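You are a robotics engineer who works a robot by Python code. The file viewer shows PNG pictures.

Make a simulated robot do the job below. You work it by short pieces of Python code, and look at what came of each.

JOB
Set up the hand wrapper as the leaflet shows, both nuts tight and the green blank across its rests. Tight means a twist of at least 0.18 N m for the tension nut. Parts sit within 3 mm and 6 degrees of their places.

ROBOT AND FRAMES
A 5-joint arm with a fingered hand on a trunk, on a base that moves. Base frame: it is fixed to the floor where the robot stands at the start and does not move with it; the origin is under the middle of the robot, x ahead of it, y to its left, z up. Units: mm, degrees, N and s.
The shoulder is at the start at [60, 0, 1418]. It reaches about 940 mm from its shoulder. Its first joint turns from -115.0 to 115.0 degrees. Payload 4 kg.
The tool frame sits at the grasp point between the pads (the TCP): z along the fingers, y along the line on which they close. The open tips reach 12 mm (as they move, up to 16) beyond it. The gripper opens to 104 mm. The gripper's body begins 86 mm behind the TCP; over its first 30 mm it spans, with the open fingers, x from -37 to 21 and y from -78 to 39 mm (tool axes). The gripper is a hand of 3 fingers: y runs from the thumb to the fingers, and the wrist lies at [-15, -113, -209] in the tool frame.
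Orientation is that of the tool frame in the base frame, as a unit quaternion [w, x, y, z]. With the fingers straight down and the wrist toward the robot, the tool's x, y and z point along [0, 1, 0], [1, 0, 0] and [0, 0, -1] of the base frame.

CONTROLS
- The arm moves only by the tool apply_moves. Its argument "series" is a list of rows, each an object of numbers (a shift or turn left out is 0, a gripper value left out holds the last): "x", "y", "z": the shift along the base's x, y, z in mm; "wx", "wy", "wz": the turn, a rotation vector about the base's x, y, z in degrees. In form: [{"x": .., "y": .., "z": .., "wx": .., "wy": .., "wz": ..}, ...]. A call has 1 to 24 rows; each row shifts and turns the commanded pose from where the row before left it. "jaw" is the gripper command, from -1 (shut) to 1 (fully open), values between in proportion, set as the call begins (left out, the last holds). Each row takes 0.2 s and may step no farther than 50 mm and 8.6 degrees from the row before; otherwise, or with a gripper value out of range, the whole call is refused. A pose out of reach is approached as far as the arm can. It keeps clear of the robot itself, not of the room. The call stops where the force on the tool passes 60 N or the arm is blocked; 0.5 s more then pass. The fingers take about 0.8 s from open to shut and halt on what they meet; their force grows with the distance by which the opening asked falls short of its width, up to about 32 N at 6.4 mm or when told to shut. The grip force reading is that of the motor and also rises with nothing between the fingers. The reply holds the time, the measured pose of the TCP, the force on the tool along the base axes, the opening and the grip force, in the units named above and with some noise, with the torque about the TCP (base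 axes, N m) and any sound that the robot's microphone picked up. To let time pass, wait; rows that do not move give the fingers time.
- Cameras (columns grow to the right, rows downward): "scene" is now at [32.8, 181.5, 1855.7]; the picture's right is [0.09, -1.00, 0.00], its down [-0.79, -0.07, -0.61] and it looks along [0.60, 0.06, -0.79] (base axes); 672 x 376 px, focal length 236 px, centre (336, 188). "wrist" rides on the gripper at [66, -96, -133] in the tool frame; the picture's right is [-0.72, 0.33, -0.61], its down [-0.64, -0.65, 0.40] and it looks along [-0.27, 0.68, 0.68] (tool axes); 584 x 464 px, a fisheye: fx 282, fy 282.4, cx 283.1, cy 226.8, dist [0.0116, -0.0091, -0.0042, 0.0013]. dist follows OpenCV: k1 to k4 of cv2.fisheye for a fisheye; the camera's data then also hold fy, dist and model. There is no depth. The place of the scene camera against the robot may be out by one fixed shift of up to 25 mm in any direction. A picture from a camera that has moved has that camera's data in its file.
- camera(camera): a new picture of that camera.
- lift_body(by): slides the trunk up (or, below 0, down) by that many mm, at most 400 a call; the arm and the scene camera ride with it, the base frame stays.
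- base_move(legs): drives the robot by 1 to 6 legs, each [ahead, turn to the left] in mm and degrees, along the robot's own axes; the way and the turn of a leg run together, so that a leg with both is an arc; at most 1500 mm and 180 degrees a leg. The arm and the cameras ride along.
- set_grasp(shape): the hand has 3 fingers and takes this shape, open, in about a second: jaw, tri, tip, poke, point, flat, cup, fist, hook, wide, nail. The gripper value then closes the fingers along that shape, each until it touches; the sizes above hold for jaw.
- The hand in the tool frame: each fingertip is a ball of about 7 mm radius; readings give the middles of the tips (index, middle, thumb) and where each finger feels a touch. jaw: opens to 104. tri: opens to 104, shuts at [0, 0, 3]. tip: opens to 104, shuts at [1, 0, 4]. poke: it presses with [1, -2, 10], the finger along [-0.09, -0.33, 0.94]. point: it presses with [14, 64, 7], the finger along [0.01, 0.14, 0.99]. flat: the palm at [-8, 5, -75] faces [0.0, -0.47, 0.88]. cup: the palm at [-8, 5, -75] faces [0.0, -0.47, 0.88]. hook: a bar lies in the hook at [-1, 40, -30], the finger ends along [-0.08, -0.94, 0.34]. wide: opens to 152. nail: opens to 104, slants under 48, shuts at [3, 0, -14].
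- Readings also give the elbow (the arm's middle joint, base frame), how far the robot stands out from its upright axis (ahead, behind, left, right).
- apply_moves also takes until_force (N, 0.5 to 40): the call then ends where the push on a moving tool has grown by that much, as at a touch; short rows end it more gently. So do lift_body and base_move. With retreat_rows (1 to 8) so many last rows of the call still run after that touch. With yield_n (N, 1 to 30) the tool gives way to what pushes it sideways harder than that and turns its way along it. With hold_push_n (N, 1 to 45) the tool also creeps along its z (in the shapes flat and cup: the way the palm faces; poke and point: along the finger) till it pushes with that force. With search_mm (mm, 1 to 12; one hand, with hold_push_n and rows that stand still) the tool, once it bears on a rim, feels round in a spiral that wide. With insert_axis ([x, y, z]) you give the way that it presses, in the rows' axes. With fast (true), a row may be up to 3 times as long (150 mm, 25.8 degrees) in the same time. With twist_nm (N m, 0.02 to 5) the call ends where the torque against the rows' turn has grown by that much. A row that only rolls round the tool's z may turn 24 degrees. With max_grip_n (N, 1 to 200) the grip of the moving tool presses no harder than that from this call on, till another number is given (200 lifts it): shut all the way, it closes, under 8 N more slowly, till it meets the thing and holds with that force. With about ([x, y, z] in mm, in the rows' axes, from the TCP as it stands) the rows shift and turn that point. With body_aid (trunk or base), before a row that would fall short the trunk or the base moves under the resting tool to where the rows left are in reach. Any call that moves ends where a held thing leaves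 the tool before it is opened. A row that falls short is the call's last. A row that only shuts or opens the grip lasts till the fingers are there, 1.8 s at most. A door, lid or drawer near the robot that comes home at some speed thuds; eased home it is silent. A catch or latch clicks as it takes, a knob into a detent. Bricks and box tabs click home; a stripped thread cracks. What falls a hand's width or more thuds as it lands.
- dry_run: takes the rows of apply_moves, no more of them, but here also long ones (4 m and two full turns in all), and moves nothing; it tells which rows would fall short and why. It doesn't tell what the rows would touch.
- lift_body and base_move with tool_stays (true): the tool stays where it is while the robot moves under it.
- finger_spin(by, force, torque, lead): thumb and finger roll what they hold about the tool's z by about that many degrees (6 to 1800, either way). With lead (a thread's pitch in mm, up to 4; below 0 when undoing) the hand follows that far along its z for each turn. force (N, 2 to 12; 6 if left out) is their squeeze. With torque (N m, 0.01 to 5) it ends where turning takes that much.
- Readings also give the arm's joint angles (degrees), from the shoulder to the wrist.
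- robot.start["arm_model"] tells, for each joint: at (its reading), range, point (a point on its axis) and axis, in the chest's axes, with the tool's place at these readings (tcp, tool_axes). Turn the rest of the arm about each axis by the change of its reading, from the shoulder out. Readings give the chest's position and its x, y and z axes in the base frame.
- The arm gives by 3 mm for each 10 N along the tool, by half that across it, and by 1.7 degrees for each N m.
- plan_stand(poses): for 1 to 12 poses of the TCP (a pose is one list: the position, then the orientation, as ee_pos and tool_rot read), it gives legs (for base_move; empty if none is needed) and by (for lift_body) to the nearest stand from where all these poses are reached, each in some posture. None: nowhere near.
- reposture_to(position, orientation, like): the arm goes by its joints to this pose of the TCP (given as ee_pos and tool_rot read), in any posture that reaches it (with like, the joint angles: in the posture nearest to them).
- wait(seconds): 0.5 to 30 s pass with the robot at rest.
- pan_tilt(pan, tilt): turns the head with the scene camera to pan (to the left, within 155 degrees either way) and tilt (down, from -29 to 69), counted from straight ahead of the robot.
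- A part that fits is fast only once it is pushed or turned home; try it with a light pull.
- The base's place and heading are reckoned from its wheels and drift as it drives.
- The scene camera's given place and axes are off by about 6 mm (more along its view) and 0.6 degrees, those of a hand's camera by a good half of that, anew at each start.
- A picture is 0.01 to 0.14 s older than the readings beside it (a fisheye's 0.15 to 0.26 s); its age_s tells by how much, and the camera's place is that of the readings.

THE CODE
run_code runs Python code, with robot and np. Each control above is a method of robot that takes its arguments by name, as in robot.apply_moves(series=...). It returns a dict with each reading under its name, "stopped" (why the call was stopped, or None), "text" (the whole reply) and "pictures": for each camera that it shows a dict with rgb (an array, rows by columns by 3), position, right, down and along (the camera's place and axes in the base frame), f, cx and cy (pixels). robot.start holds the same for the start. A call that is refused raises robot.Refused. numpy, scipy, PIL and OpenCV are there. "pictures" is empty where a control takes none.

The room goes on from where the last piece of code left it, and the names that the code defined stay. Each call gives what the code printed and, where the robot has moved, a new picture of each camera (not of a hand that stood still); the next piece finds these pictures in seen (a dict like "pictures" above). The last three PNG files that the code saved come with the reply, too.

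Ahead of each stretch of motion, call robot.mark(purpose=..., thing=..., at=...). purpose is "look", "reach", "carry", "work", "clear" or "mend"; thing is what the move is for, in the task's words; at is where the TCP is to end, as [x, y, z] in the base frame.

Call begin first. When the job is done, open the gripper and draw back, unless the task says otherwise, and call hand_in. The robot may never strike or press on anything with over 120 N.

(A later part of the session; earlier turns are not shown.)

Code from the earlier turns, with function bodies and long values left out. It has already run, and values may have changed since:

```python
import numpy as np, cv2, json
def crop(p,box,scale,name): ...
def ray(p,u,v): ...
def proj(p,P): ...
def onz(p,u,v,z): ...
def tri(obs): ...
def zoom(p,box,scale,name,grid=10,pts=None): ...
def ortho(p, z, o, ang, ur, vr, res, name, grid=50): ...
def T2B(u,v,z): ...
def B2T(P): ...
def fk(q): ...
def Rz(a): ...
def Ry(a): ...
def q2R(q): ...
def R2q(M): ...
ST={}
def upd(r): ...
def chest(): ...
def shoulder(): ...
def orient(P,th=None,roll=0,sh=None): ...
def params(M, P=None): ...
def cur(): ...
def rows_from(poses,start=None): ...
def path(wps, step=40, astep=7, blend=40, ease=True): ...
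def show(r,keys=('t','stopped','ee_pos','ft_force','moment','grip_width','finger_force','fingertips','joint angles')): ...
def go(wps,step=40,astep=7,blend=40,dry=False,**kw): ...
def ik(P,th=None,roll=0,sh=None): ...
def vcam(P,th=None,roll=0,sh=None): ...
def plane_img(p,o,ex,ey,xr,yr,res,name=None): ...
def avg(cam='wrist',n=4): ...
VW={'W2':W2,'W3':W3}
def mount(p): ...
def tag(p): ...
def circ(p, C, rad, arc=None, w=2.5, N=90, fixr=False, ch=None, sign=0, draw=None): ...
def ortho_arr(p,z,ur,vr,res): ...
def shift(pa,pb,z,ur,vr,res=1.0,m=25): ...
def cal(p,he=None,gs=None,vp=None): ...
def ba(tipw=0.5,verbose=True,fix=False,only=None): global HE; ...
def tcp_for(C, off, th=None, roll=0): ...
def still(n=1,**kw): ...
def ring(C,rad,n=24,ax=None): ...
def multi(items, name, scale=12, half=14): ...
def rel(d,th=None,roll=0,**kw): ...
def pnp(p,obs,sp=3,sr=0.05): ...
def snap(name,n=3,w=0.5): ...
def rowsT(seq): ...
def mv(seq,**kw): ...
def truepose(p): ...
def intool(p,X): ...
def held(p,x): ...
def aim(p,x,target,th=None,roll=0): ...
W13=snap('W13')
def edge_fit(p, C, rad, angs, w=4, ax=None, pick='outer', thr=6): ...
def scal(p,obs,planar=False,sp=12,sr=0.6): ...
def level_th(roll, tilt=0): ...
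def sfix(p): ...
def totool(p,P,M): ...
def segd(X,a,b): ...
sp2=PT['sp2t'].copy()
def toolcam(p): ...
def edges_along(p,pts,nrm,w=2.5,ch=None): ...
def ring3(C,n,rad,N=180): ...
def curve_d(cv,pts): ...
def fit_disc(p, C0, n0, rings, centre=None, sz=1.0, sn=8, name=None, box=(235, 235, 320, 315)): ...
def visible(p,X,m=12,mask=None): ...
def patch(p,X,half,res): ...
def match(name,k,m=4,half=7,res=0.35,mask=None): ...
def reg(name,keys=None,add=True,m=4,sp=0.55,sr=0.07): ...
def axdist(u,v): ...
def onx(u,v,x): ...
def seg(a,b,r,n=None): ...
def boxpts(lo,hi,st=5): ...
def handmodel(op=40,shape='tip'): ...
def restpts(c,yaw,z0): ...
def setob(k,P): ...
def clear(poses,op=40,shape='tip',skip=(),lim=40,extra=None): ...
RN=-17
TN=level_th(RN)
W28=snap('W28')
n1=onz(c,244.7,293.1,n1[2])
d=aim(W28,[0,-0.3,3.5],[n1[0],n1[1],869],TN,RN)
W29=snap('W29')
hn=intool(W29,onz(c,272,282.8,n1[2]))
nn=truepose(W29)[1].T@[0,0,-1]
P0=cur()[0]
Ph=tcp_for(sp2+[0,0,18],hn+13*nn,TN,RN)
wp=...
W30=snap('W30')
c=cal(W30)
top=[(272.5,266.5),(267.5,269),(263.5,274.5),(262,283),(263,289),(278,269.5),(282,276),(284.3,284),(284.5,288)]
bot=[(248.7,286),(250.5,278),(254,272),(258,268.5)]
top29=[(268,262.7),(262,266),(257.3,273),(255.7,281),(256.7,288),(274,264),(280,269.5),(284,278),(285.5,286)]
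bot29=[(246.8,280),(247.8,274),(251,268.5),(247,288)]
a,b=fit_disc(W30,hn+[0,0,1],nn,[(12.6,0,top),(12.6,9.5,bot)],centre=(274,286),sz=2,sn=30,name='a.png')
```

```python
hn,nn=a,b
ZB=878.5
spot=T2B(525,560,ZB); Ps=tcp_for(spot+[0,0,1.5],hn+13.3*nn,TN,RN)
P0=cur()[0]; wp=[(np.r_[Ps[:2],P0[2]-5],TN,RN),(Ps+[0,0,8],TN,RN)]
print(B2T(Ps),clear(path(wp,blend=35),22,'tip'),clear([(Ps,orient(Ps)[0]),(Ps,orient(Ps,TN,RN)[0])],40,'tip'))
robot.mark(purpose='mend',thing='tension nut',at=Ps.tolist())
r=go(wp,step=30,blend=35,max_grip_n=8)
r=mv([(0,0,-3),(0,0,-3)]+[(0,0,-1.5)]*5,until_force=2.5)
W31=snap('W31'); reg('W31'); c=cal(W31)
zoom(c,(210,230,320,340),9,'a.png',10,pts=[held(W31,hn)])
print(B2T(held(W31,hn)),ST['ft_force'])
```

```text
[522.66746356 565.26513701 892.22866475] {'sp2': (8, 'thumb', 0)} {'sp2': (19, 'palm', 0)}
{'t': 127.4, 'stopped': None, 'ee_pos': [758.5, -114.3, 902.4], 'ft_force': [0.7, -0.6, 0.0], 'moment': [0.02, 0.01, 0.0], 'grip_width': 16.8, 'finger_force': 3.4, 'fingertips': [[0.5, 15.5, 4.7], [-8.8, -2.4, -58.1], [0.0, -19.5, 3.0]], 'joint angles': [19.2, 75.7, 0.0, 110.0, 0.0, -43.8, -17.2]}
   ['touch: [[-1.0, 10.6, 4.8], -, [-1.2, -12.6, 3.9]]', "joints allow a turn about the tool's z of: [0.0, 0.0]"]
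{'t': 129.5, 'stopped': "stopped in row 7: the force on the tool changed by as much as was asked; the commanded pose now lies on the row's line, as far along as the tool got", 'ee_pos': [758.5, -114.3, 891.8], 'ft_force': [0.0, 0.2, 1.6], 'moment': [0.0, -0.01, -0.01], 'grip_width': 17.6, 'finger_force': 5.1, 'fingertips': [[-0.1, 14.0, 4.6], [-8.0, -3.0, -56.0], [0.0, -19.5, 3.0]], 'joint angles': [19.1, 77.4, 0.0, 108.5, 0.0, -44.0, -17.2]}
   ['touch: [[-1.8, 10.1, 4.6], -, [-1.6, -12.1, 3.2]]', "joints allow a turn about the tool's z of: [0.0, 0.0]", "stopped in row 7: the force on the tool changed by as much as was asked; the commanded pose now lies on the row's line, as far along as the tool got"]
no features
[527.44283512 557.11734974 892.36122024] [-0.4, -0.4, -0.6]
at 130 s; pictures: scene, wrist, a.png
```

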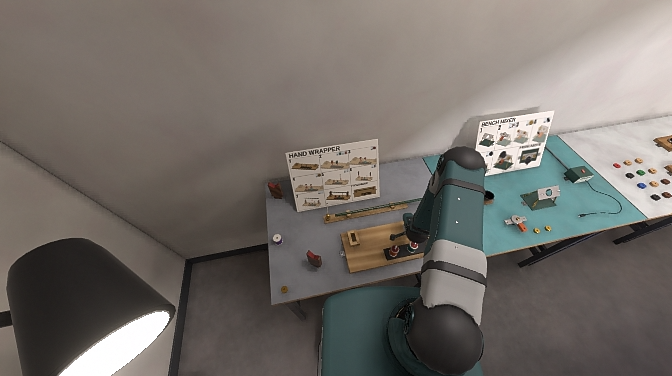

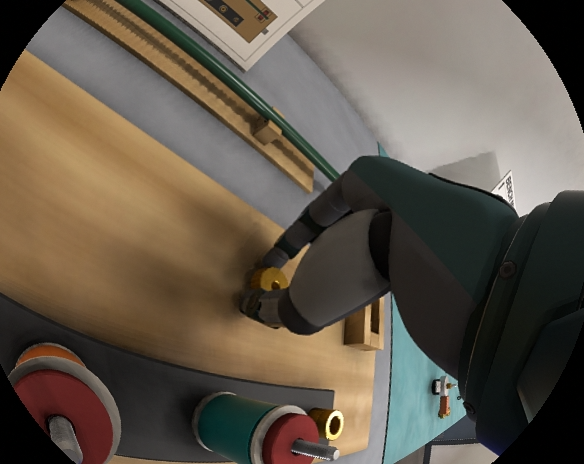

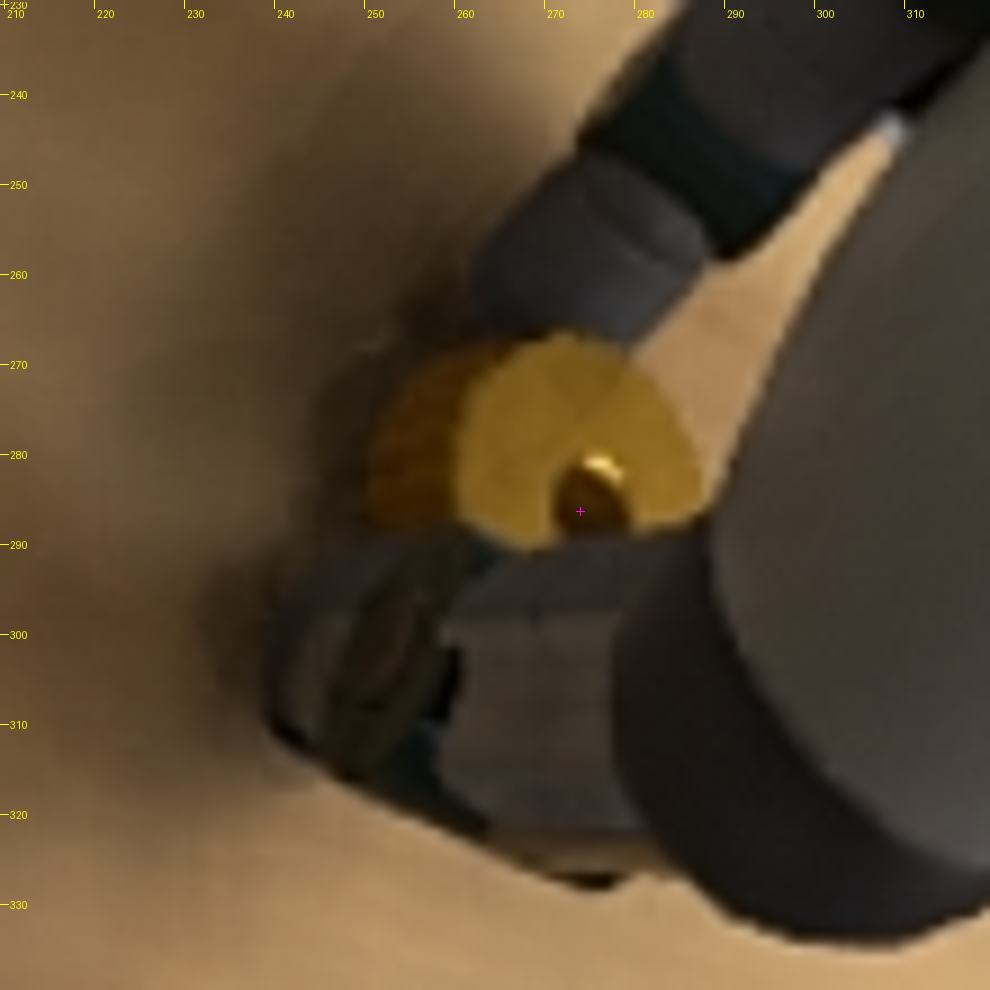

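```python
zoom(W31,(280,395,360,464),13,'b.png',10)
ZN=891.8
nb=onz(c,275.2,286.2,ZN)
r=still(1,jaw=-0.3)
d=aim(W31,[0,-1.5,3.6],[nb[0],nb[1],ZN-4.5]); print(B2T(d))
r=rel(d,step=10,astep=6)
W32=snap('W32'); c=cal(W32)
zoom(c,(210,230,320,340),9,'a.png',10,pts=[nb]+ring(nb,12.6)+[held(W32,t) for t in W32['tips']])
print(ST['fingertips'],intool(W32,nb))
```

```text
{'t': 131.2, 'stopped': None, 'ee_pos': [758.6, -114.3, 891.6], 'ft_force': [-0.3, -0.5, 0.1], 'moment': [0.02, 0.02, -0.01], 'grip_width': 34.7, 'finger_force': 0.1, 'fingertips': [[0.0, 25.9, 4.4], [-8.2, -3.9, -47.6], [-0.2, -25.5, 2.4]], 'joint angles': [19.1, 77.4, 0.0, 108.5, 0.0, -44.0, -17.2]}
   ['mean force: [-0.2, 0.03, 0.0]', "joints allow a turn about the tool's z of: [0.0, 0.0]"]
[ 7.23510987 -3.08989592 -0.63666574]
{'t': 132.7, 'stopped': None, 'ee_pos': [760.1, -121.2, 890.8], 'ft_force': [0.1, 0.1, 0.4], 'moment': [0.02, 0.02, 0.0], 'grip_width': 34.4, 'finger_force': 0.0, 'fingertips': [[0.2, 25.5, 4.4], [-8.2, -3.9, -47.6], [-0.2, -25.5, 2.4]], 'joint angles': [21.6, 77.5, 0.0, 108.2, 0.0, -43.1, 0.4]}
   ["joints allow a turn about the tool's z of: [0.0, 0.0]"]
[[0.2, 25.5, 4.4], [-8.2, -3.9, -47.6], [-0.2, -25.5, 2.4]] [ 0.25988363 -1.89384052 -0.98784777]
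at 133 s; pictures: scene, wrist, b.png, a.png
```

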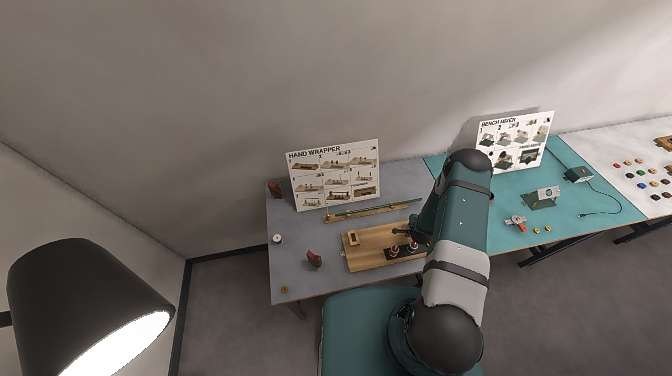

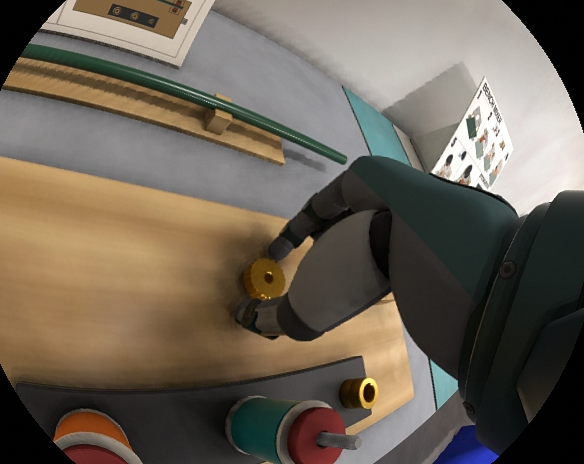

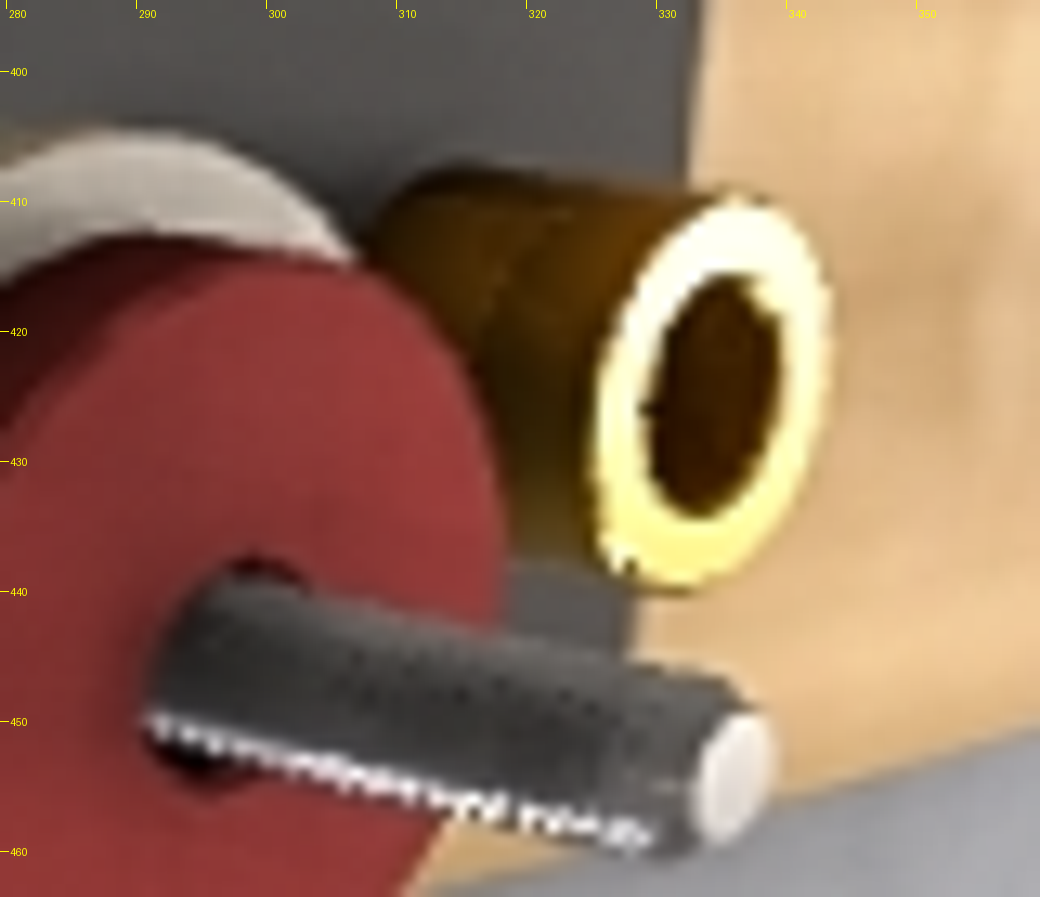

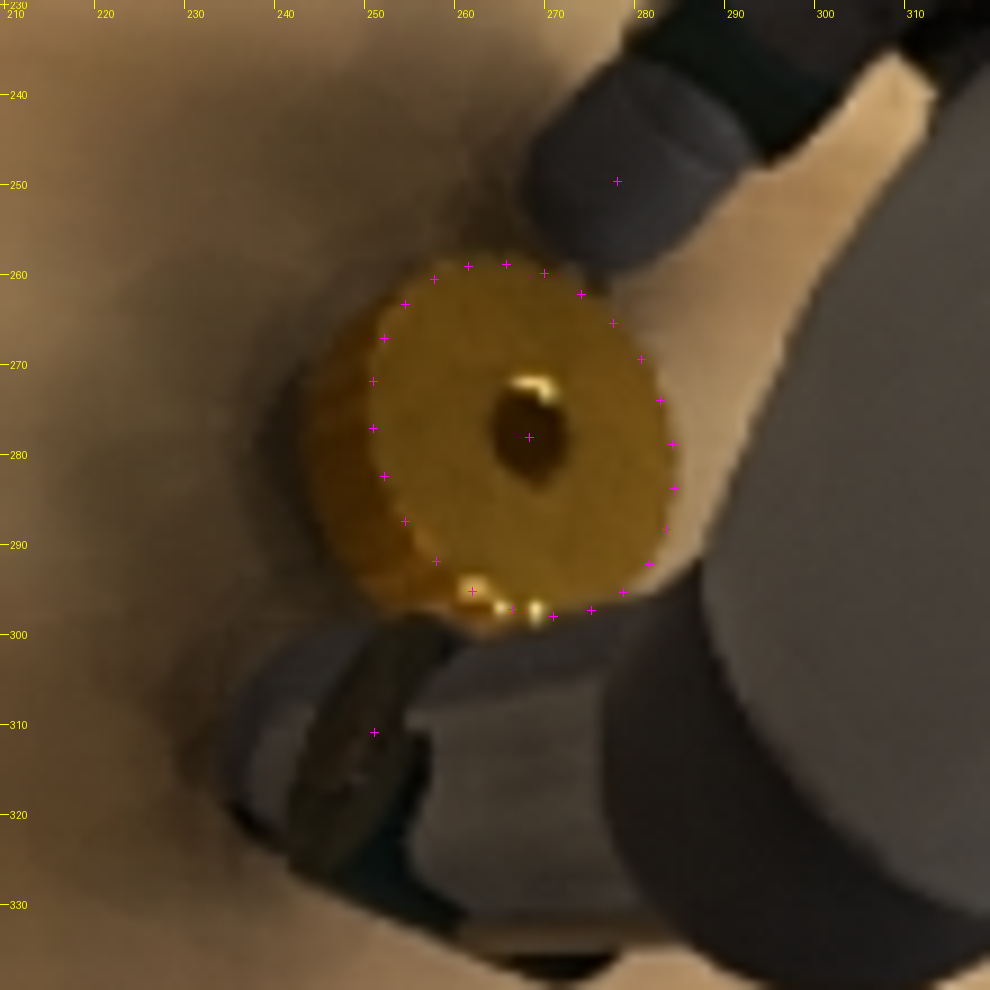

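```python
r=still(1,jaw=-1,max_grip_n=8)
W33=snap('W33'); c=cal(W33); print(ST['fingertips'])
zoom(c,(210,230,320,340),9,'b.png',10,pts=[nb]+ring(nb,12.6))
hn=np.array([0,-2.5,-1.]); P0=cur()[0]
Ph=tcp_for(sp2+[0,0,12],hn+[0,0,13.3])
wp=[(np.r_[P0[:2],Ph[2]+8],None,0),(Ph,None,0)]
print(clear(path(wp,blend=35),22,'tip'))
robot.mark(purpose='carry',thing='tension nut',at=(Ph-[0,0,14]).tolist())
r=mv([(0,0,6)])
r=go(wp,step=30,blend=35)
W34=snap('W34'); reg('W34'); c=cal(W34)
zoom(c,(210,230,320,340),9,'a.png',10,pts=[sp2,held(W34,hn)]+ring(held(W34,hn),12.6))
```

```text
{'t': 134.0, 'stopped': None, 'ee_pos': [760.3, -120.8, 890.8], 'ft_force': [0.6, -0.1, 1.1], 'moment': [0.05, -0.02, -0.01], 'grip_width': 20.3, 'finger_force': 7.8, 'fingertips': [[-0.3, 17.3, 3.8], [-9.0, -3.7, -46.7], [0.0, -21.1, 3.1]], 'joint angles': [21.5, 77.5, 0.0, 108.2, 0.0, -42.9, 0.3]}
   ['mean force: [0.31, 0.08, 1.05]', 'touch: [[0.9, 12.8, 6.6], -, [0.6, -13.3, 3.4]]', "joints allow a turn about the tool's z of: [0.0, 0.0]"]
[[0.4, 17.3, 4.5], [-9.1, -3.7, -52.2], [0.7, -18.8, 3.2]]
{'sp2': (8, 'thumb', 4)}
{'t': 135.2, 'stopped': None, 'ee_pos': [759.8, -121.2, 896.7], 'ft_force': [0.5, -0.6, -0.1], 'moment': [-0.01, 0.02, 0.01], 'grip_width': 19.9, 'finger_force': 7.8, 'fingertips': [[-0.1, 16.2, 4.0], [-8.9, -2.8, -58.8], [0.7, -18.8, 3.2]], 'joint angles': [21.5, 76.5, 0.0, 109.0, 0.0, -42.8, 0.3]}
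   ['touch: [[-0.3, 12.3, 4.3], -, [0.0, -13.5, 3.4]]', "joints allow a turn about the tool's z of: [0.0, 0.0]"]
{'t': 137.1, 'stopped': None, 'ee_pos': [679.9, -150.6, 982.1], 'ft_force': [0.6, 0.1, -0.3], 'moment': [-0.04, 0.0, -0.01], 'grip_width': 19.9, 'finger_force': 8.3, 'fingertips': [[-0.1, 16.2, 4.0], [-8.9, -2.8, -58.8], [0.7, -18.8, 3.2]], 'joint angles': [25.8, 62.2, 0.0, 132.6, 0.0, -51.6, -0.4]}
   ['touch: [[-0.3, 12.7, 4.0], -, [-0.1, -12.9, 3.2]]', "joints allow a turn about the tool's z of: [0.0, 0.0]"]
reg W34 [ 0.41 -0.13  0.02] [-0.02 -0.01  0.02] {'plBL': [0.1, -0.1], 'plFL': [0.1, 0.1], 'rackFR': [-0.1, -0.1]}
at 138 s; pictures: scene, wrist, b.png, a.png
```

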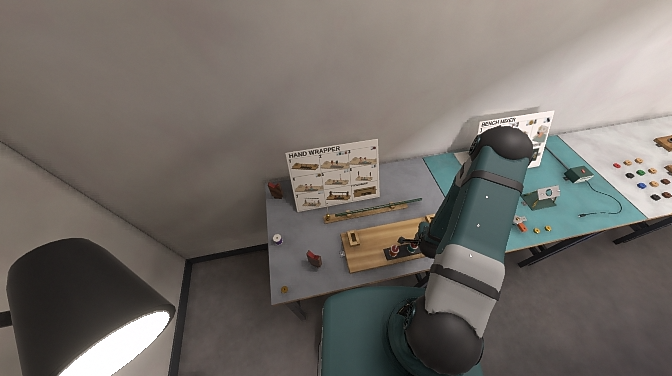

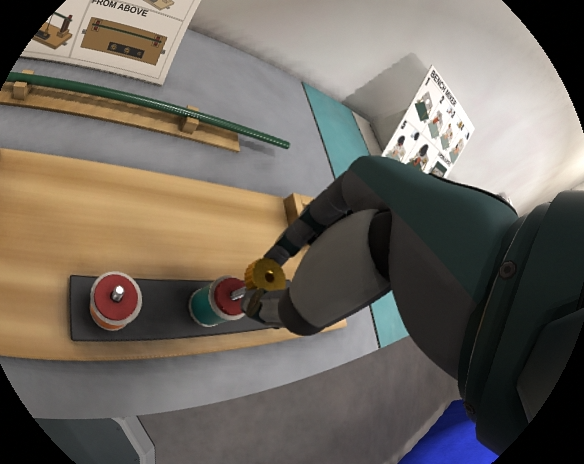

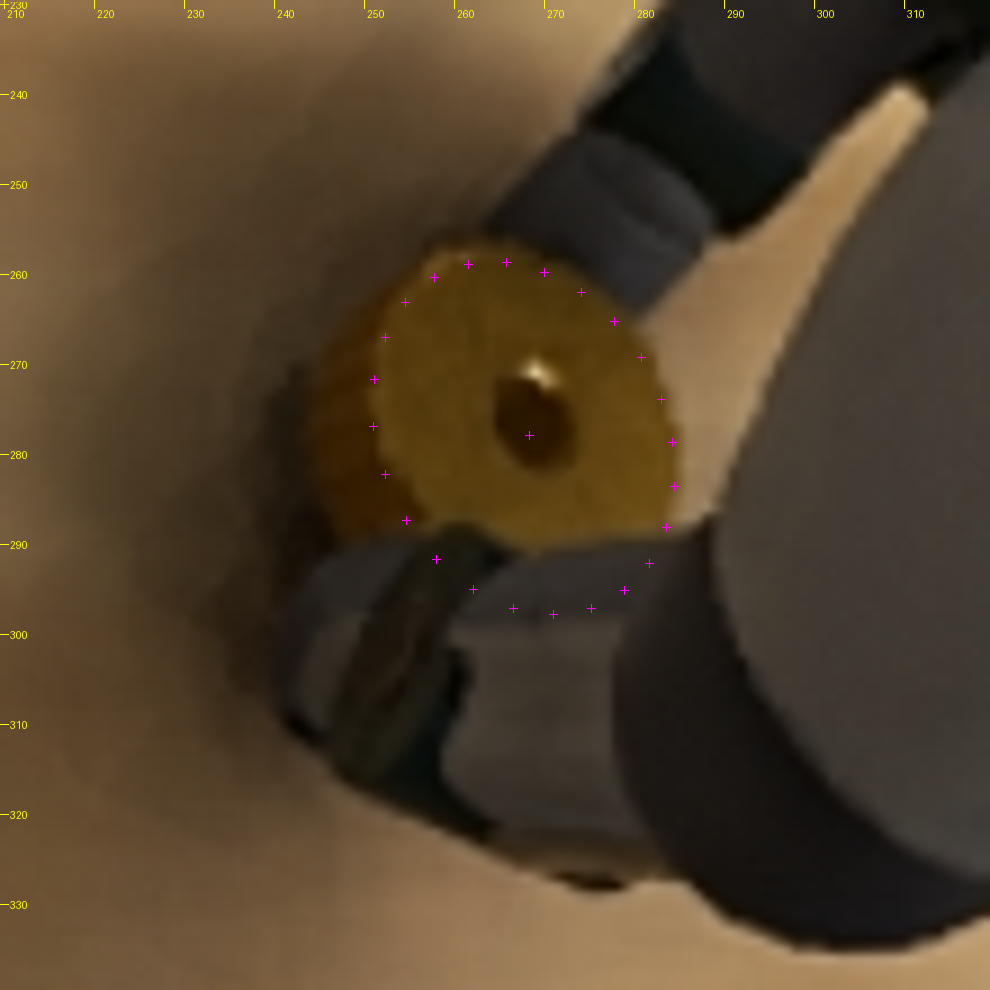

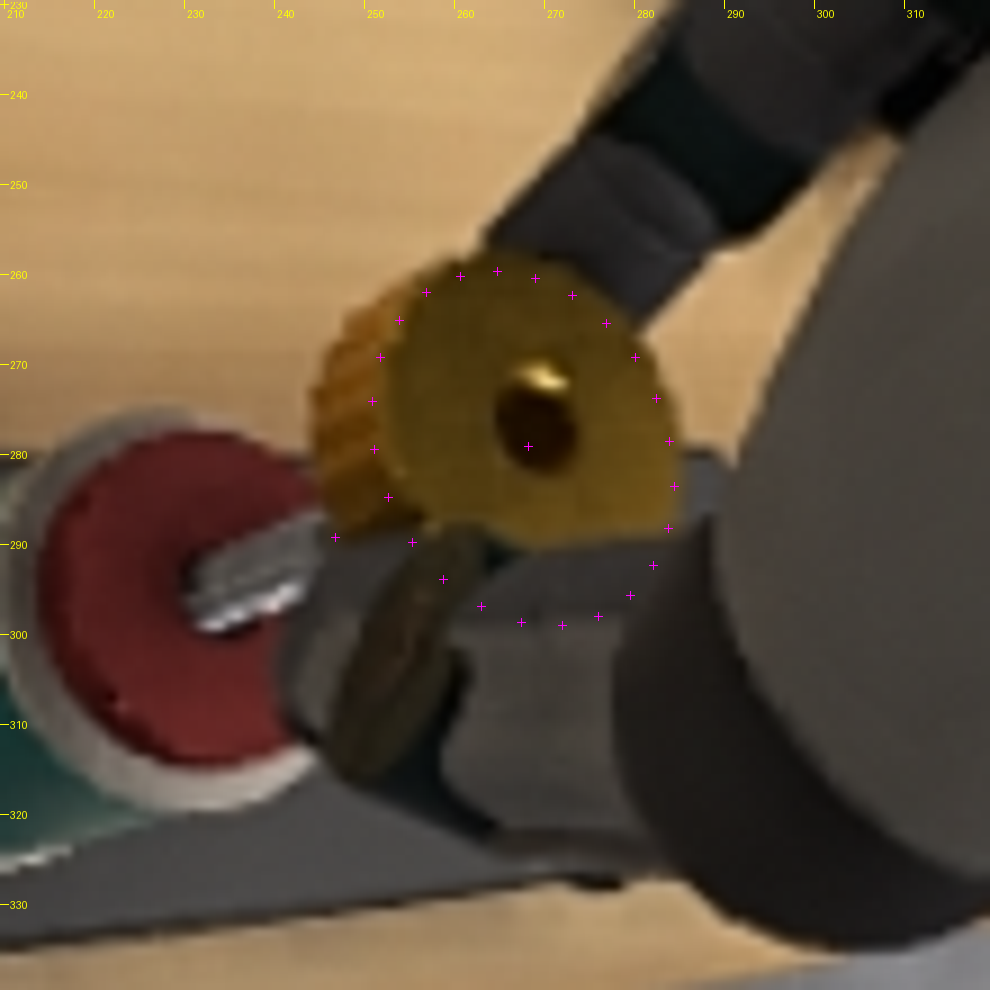

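```python
top=[(264,257.7),(257,261),(253.3,268),(252.3,277),(254,284),(281,267.5),(284.3,274),(285.5,282)]
bot=[(244,276),(245,270),(248,265),(245.5,285)]
hn,nn=fit_disc(W34,np.array([0.3,-1,-1.]),np.array([0,0,1.]),[(12.7,0,top),(12.7,9.3,bot)],centre=(269.2,276.8),sz=0.5,sn=10)
hnb=hn+13.3*np.array([nn[0]*0.7,nn[1]*0.7,1])
d=aim(W34,hnb,sp2+[0,0,1.5]); print(B2T(d))
r=rel(d,step=6)
W35=snap('W35'); reg('W35'); c=cal(W35)
print(B2T(held(W35,hnb)).round(2),B2T(sp2).round(2),params(truepose(W35)[1]))
zoom(c,(210,230,320,340),9,'a.png',10,pts=[sp2,np.r_[sp2[:2],940],held(W35,hn)]+ring(np.r_[sp2[:2],940],13.9))
```

```text
disc [-0.06 -0.76 -0.97] tilt [3.  2.4] sd [0.2 0.4 0.5 1.6 1.9] rms 0.6 world axis [-0.014  0.062 -0.998]
[-1.94089705 -2.57247395 -9.45404294]
{'t': 138.7, 'stopped': None, 'ee_pos': [675.8, -150.3, 972.7], 'ft_force': [0.3, 0.0, 0.0], 'moment': [-0.01, -0.05, -0.04], 'grip_width': 19.9, 'finger_force': 7.8, 'fingertips': [[-0.1, 16.2, 4.0], [-8.9, -2.8, -58.8], [0.7, -18.8, 3.2]], 'joint angles': [26.0, 64.2, 0.0, 132.1, 0.0, -53.5, 0.0]}
   ['touch: [[0.9, 11.6, 4.8], -, [0.5, -13.1, 3.2]]', "joints allow a turn about the tool's z of: [0.0, 0.0]"]
reg W35 [-0.   -0.35  0.28] [-0.01 -0.   -0.01] {'plBL': [0.0, -0.1], 'plFL': [-0.1, 0.2], 'rackFR': [0.2, -0.1]}
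[506.43 473.56 960.38] [505.6  473.71 958.9 ] (np.float64(142.68046594934944), np.float64(0.0024959869724296055), np.float64(-4.429841925114429))
at 139 s; pictures: scene, wrist, a.png
```

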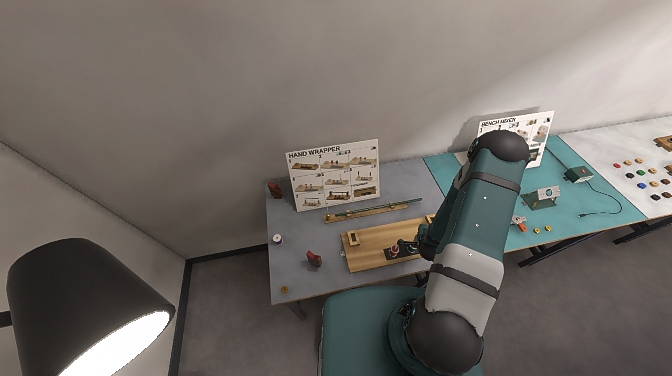

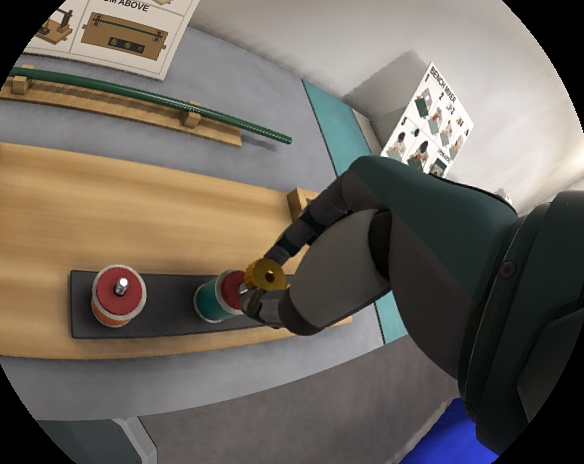

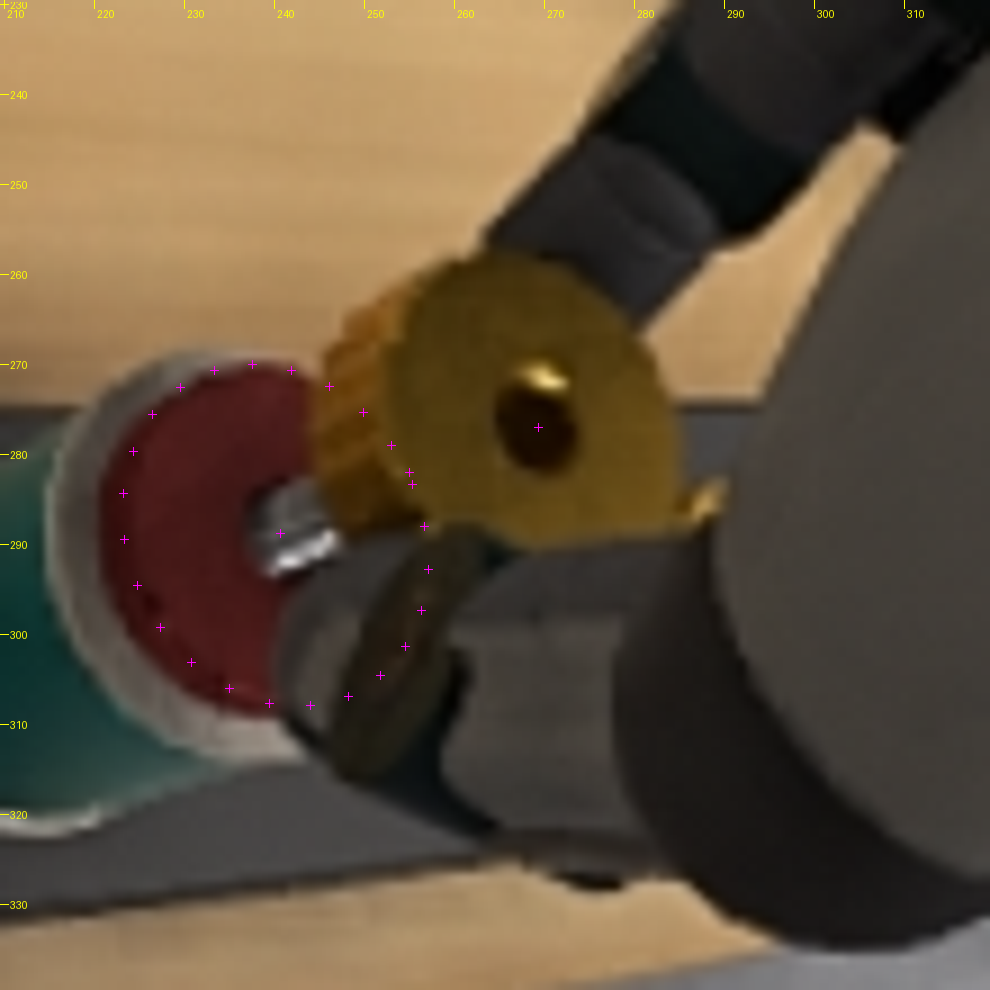

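```python
robot.mark(purpose='work',thing='tension nut',at=(cur()[0]-[0,0,20]).tolist())
r=mv([(-0.8,0.15,-0.5)]+[(0,0,-1)]*7,until_force=2.5)
r=still(4,hold_push_n=2.5)
W36=snap('W36'); reg('W36'); c=cal(W36)
print(B2T(held(W36,hnb)).round(2),B2T(sp2).round(2),ST['ft_force'])
zoom(c,(210,230,320,340),9,'a.png',10,pts=[sp2,np.r_[sp2[:2],940],held(W36,hn)]+[held(W36,x) for x in ring3(hn,nn,12.7,24)])
```

```text
{'t': 141.5, 'stopped': None, 'ee_pos': [676.2, -150.2, 966.9], 'ft_force': [2.3, 0.4, -0.5], 'moment': [-0.02, -0.03, -0.01], 'grip_width': 19.7, 'finger_force': 8.6, 'fingertips': [[0.7, 17.1, 3.9], [-8.9, -2.8, -58.8], [-0.2, -17.4, 3.3]], 'joint angles': [25.8, 65.5, 0.0, 131.3, 0.0, -54.2, 0.2]}
   ['touch: [[0.0, 12.3, 4.0], -, [0.0, -13.1, 3.1]]', "joints allow a turn about the tool's z of: [0.0, 0.0]"]
{'t': 142.4, 'stopped': None, 'ee_pos': [675.8, -149.5, 964.4], 'ft_force': [2.4, -1.4, 0.4], 'moment': [0.02, -0.02, 0.0], 'grip_width': 19.4, 'finger_force': 8.3, 'fingertips': [[0.7, 17.1, 3.9], [-8.9, -2.8, -58.8], [-0.2, -17.4, 3.3]], 'joint angles': [25.8, 65.9, 0.0, 131.1, 0.0, -54.4, 0.2]}
   ['mean force: [2.01, -0.44, 0.06]', 'touch: [[0.1, 12.6, 4.5], -, [-0.4, -12.0, 3.1]]', "joints allow a turn about the tool's z of: [0.0, 0.0]"]
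reg W36 [ 0.48 -0.3   0.34] [-0.03 -0.04  0.01] {'plBL': [0.1, 0.0], 'plFL': [0.0, 0.2], 'rackFR': [0.1, -0.3]}
[504.74 473.89 952.41] [505.6  473.71 958.9 ] [2.5, -1.3, 0.4]
at 143 s; pictures: scene, wrist, a.png
```

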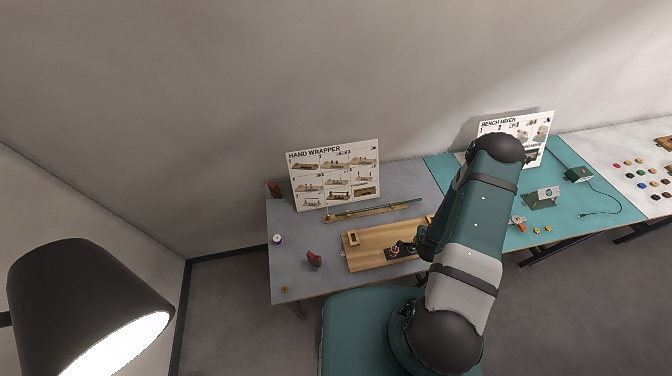

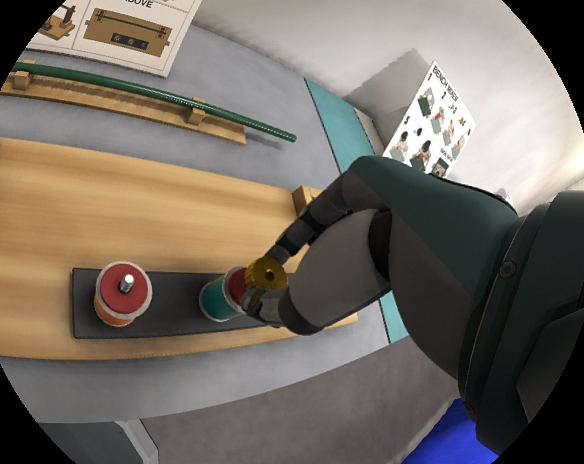

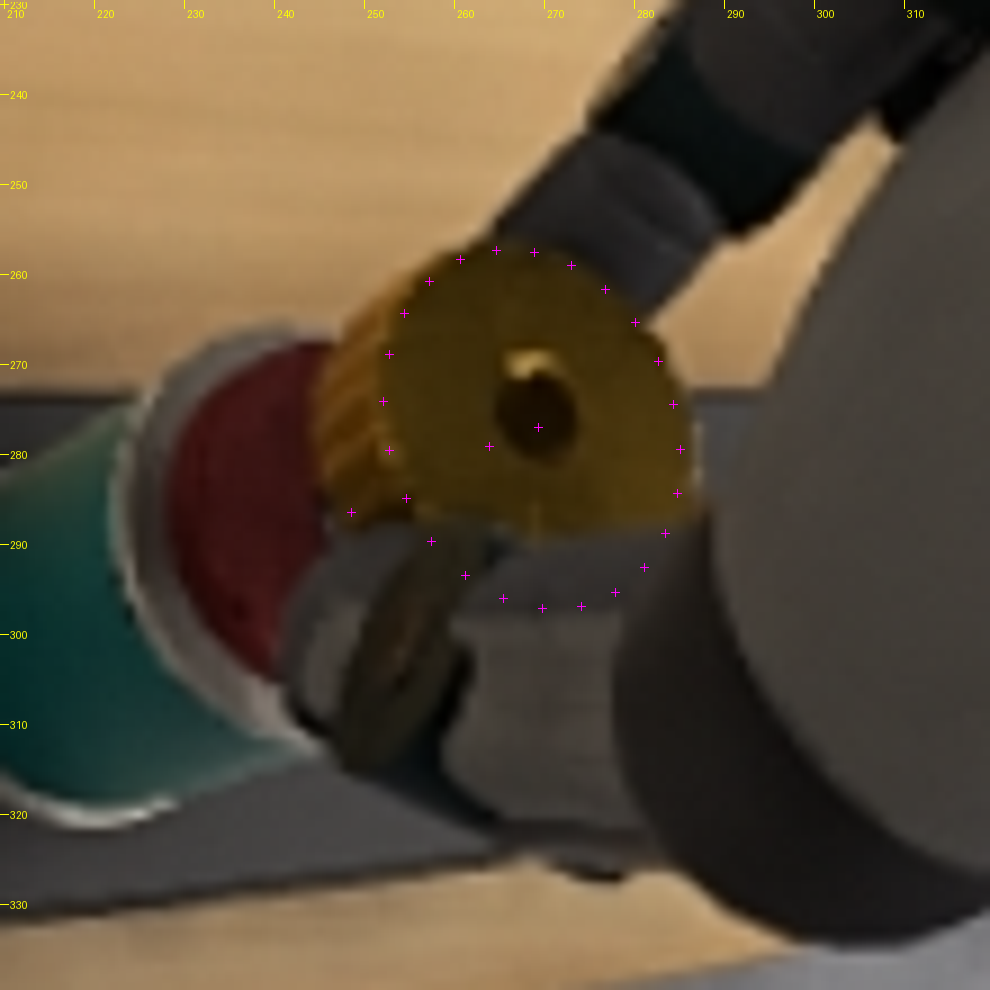

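```python
dd=B2T([0.8,-0.4,0])
r=mv([(dd[0],dd[1],-1)]+[(0,0,-1.5)]*8,until_force=3.5)
r=still(4,hold_push_n=2.5)
W37=snap('W37'); reg('W37'); c=cal(W37)
print(B2T(held(W37,hnb)).round(2),B2T(sp2).round(2),ST['ft_force'])
zoom(c,(210,230,320,340),9,'a.png',10,pts=[sp2,np.r_[sp2[:2],940],held(W37,hn)]+[held(W37,x) for x in ring3(hn,nn,12.7,24)])
```

```text
{'t': 144.8, 'stopped': "stopped in row 7: the force on the tool changed by as much as was asked; the commanded pose now lies on the row's line, as far along as the tool got", 'ee_pos': [676.5, -149.6, 958.0], 'ft_force': [0.1, -0.8, -1.1], 'moment': [0.02, -0.03, 0.0], 'grip_width': 18.9, 'finger_force': 8.2, 'fingertips': [[0.7, 17.1, 3.9], [-8.9, -2.8, -58.8], [-0.2, -17.4, 3.3]], 'joint angles': [25.8, 67.3, 0.0, 129.9, 0.0, -54.6, 0.2]}
   ['touch: [[-0.1, 12.5, 4.0], -, [-0.7, -11.9, 3.1]]', "joints allow a turn about the tool's z of: [0.0, 0.0]", "stopped in row 7: the force on the tool changed by as much as was asked; the commanded pose now lies on the row's line, as far along as the tool got"]
{'t': 146.1, 'stopped': None, 'ee_pos': [676.7, -149.9, 954.8], 'ft_force': [2.8, -1.3, 1.4], 'moment': [-0.03, -0.02, -0.04], 'grip_width': 20.7, 'finger_force': 8.4, 'fingertips': [[0.7, 17.1, 3.9], [-8.9, -2.8, -58.8], [-0.2, -17.4, 3.3]], 'joint angles': [25.9, 67.6, 0.0, 129.8, 0.0, -54.8, 0.1]}
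   ['mean force: [2.53, -1.12, 1.14]', 'touch: [[0.4, 13.0, 3.6], -, [0.4, -12.1, 3.4]]', "joints allow a turn about the tool's z of: [0.0, 0.0]"]
reg W37 [ 0.03 -0.31  0.24] [-0.01 -0.   -0.02] {'plBL': [0.0, -0.1], 'plFL': [-0.1, 0.2], 'rackFR': [0.2, 0.0]}
[505.66 473.87 943.39] [505.6  473.71 958.9 ] [2.7, 0.5, 1.1]
at 147 s; pictures: scene, wrist, a.png
```

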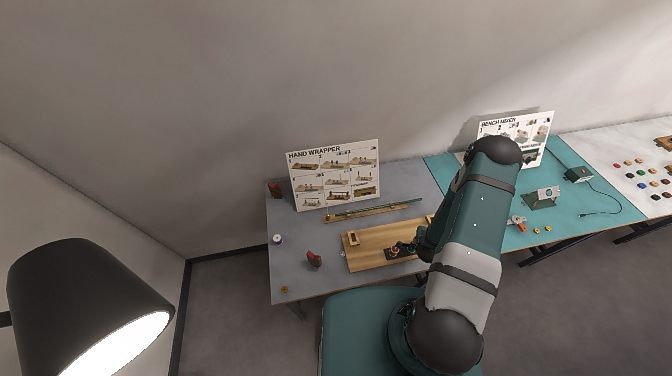

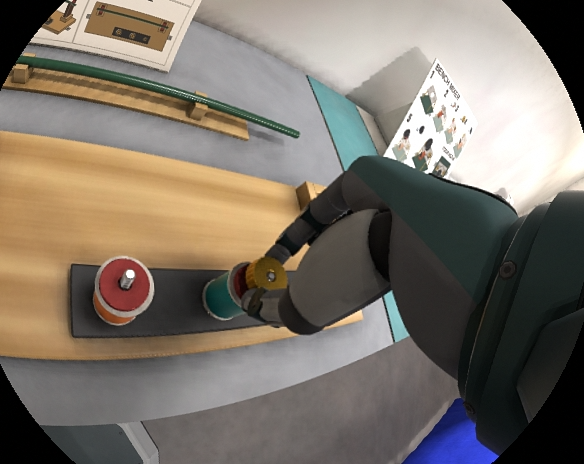

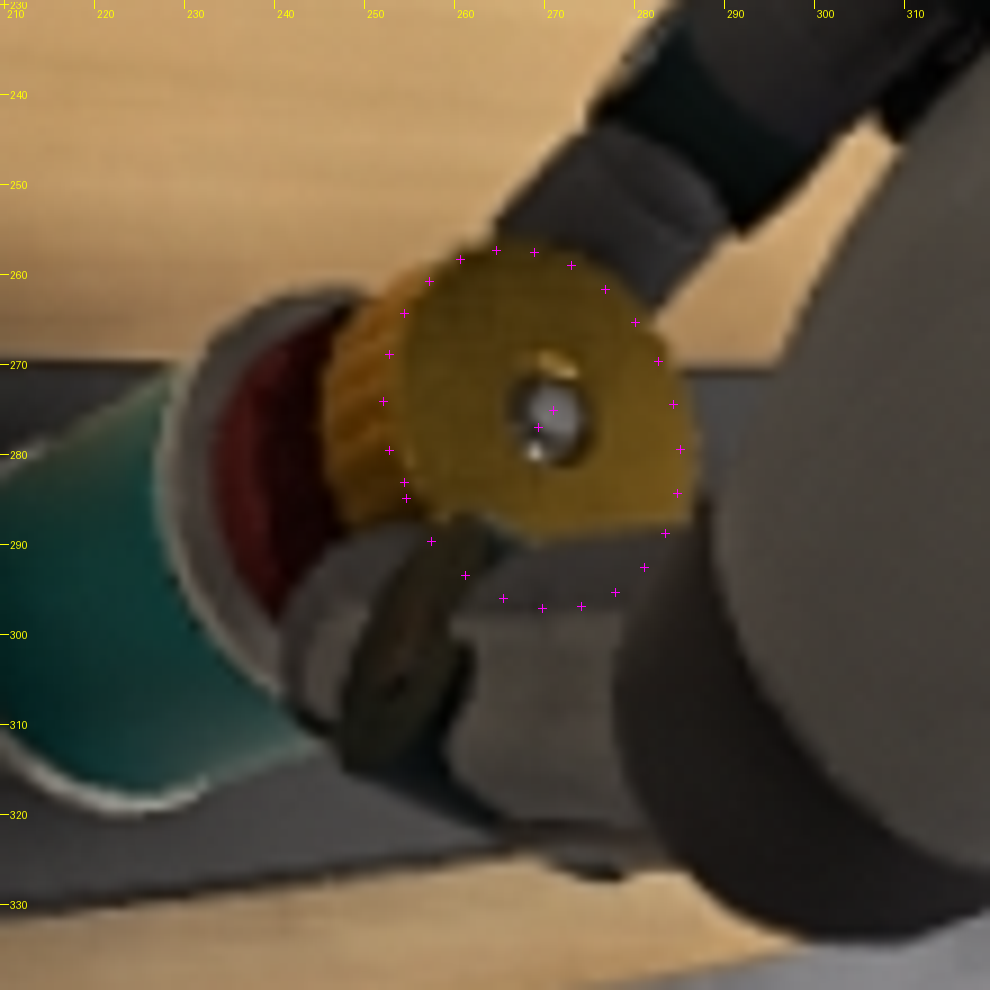

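```python
dd=B2T([1.0,-0.4,0])
r=upd(robot.apply_moves(series=rowsT([(dd[0],dd[1],0)])+[{}]*5,hold_push_n=3)); show(r)
```

```text
{'t': 147.9, 'stopped': None, 'ee_pos': [677.0, -150.0, 954.6], 'ft_force': [1.4, 0.0, 1.2], 'moment': [-0.03, 0.02, -0.02], 'grip_width': 21.3, 'finger_force': 8.3, 'fingertips': [[0.7, 17.1, 3.9], [-8.9, -2.8, -58.8], [-0.2, -17.4, 3.3]], 'joint angles': [25.9, 67.6, 0.0, 129.7, 0.0, -54.6, 0.1]}
   ['mean force: [1.82, -0.18, 2.69]', 'touch: [[-0.1, 12.7, 3.8], -, [-0.7, -11.8, 3.2]]', "joints allow a turn about the tool's z of: [0.0, 0.0]"]
at 148 s; pictures: scene, wrist
```

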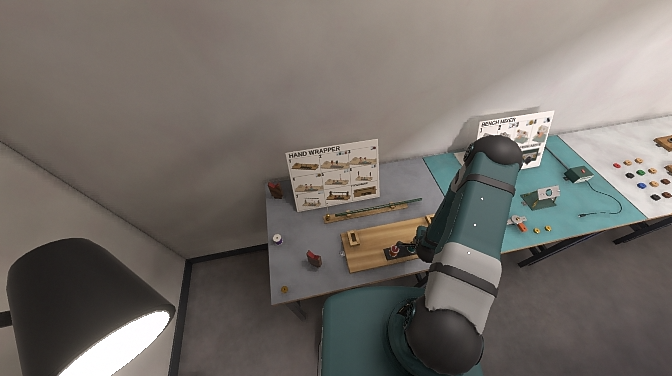

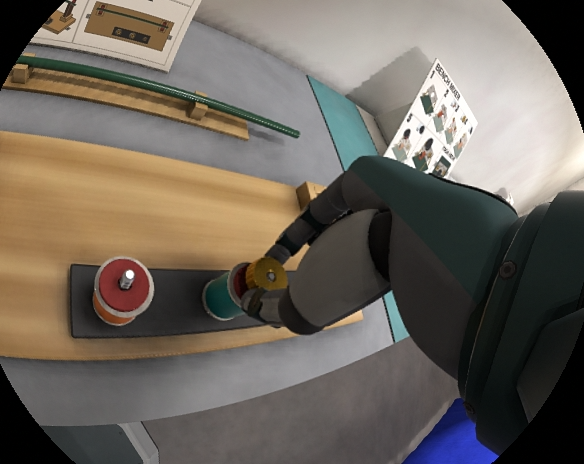

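```python
r=upd(robot.finger_spin(by=360,force=6,torque=0.22,lead=1.0)); print(r['text'])
W38=snap('W38'); reg('W38'); c=cal(W38)
zoom(c,(210,230,320,340),9,'a.png',10,pts=[sp2]+ring(np.r_[sp2[:2],957],12.7))
```

```text
t: 166.5
ee_pos: [676.9, -148.9, 953.6]
tool_rot: [0.002, 0.734, 0.68, 0.003]
ft_force: [0.5, 0.2, 0.6]
moment: [-0.02, 0.03, 0.05]
grip_width: 28.4
finger_force: 0.1
shape: tip
fingertips: [[5.7, 20.5, 4.1], [-8.4, -3.1, -49.7], [-6.5, -21.1, 2.9]]
joint angles: [25.9, 67.8, 0.0, 129.5, 0.0, -54.6, 0.1]
elbow: [629.8, -161.5, 1515.7]
trunk travel left (down, up): [-932.0, 58.0]
robot x, y, heading: [247.5, -162.7, 21.6]
stands out: [451.0, 286.0, 326.0, 326.0]
chest position: [249.1, -160.2, 1419.9]
chest axes: [[0.9299, 0.3678, 0.0], [-0.3678, 0.9299, 0.0], [0.0, 0.0, 1.0]]
head pan, tilt: [0.1, 54.9]
fingers rolled: 360.0
strokes: 9
reg W38 [ 0.22 -0.44 -0.01] [-0.02  0.01 -0.01] {'plBL': [0.0, 0.0], 'plFL': [0.0, 0.1], 'rackFR': [0.1, 0.0]}
at 167 s; pictures: scene, wrist, a.png
```

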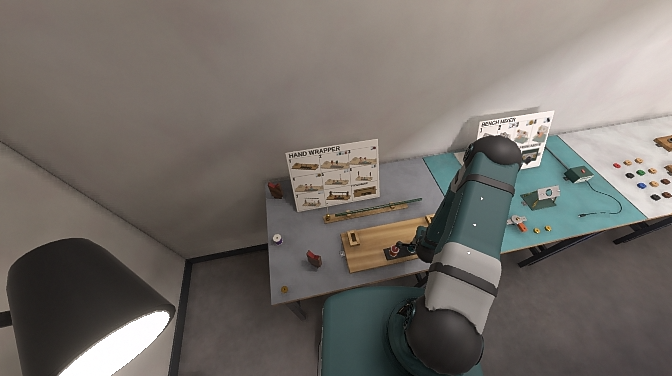

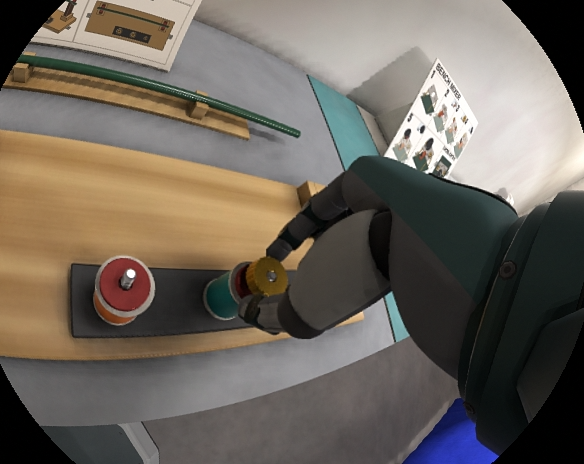

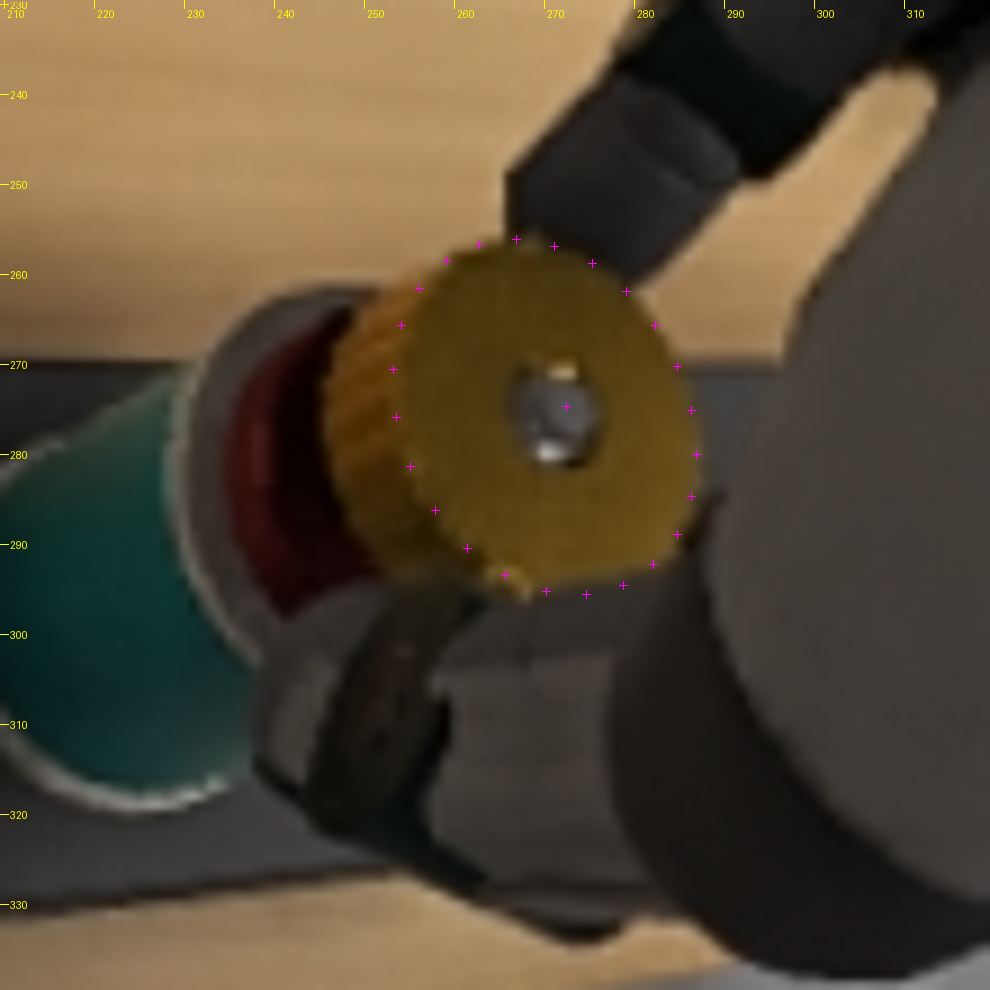

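```python
def nutz(name,sp):
    c=cal(VW[name]); best=[]
    for z in np.arange(951,960,0.25):
        C,rad,q=circ(c,np.r_[sp[:2],z],12.7,arc=(AZ0-75,AZ0+20),w=1.2,N=40,fixr=True)
        best.append((np.linalg.norm(C[:2]-sp[:2]),z))
    return min(best)
r=upd(robot.finger_spin(by=1200,force=6,torque=0.22,lead=1.0)); print(r['text'])
W39=snap('W39'); reg('W39'); c=cal(W39)
zoom(c,(210,230,320,340),9,'a.png',10,pts=[sp2]+ring(np.r_[sp2[:2],954],12.7))
```

```text
t: 205.2
ee_pos: [678.6, -150.2, 951.6]
tool_rot: [0.002, 0.734, 0.68, 0.003]
ft_force: [0.4, -0.2, -0.1]
mean force: [1.43, 0.11, -0.14]
moment: [-0.02, 0.02, 0.0]
grip_width: 17.8
finger_force: 9.3
shape: tip
fingertips: [[0.0, 15.7, 3.4], [-8.1, -2.9, -58.0], [0.1, -18.5, 3.4]]
touch: [[-0.2, 11.4, 5.0], -, [0.0, -14.3, 3.2]]
joint angles: [25.9, 68.1, 0.0, 129.1, 0.0, -54.5, 0.1]
elbow: [631.1, -161.2, 1511.9]
trunk travel left (down, up): [-932.0, 58.0]
robot x, y, heading: [247.6, -162.7, 21.6]
stands out: [445.0, 286.0, 326.0, 326.0]
chest position: [249.3, -160.1, 1419.8]
chest axes: [[0.9299, 0.3678, -0.0002], [-0.3678, 0.9299, 0.0], [0.0002, 0.0, 1.0]]
head pan, tilt: [0.1, 54.9]
fingers rolled: 634.0
strokes: 15
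stopped: the wrist has no room to roll
reg W39 [-0.1  -0.5   0.48] [-0.01 -0.01 -0.03] {'plBL': [0.0, -0.1], 'plFL': [-0.2, 0.2], 'rackFR': [0.3, -0.0]}
at 206 s; pictures: scene, wrist, a.png
```

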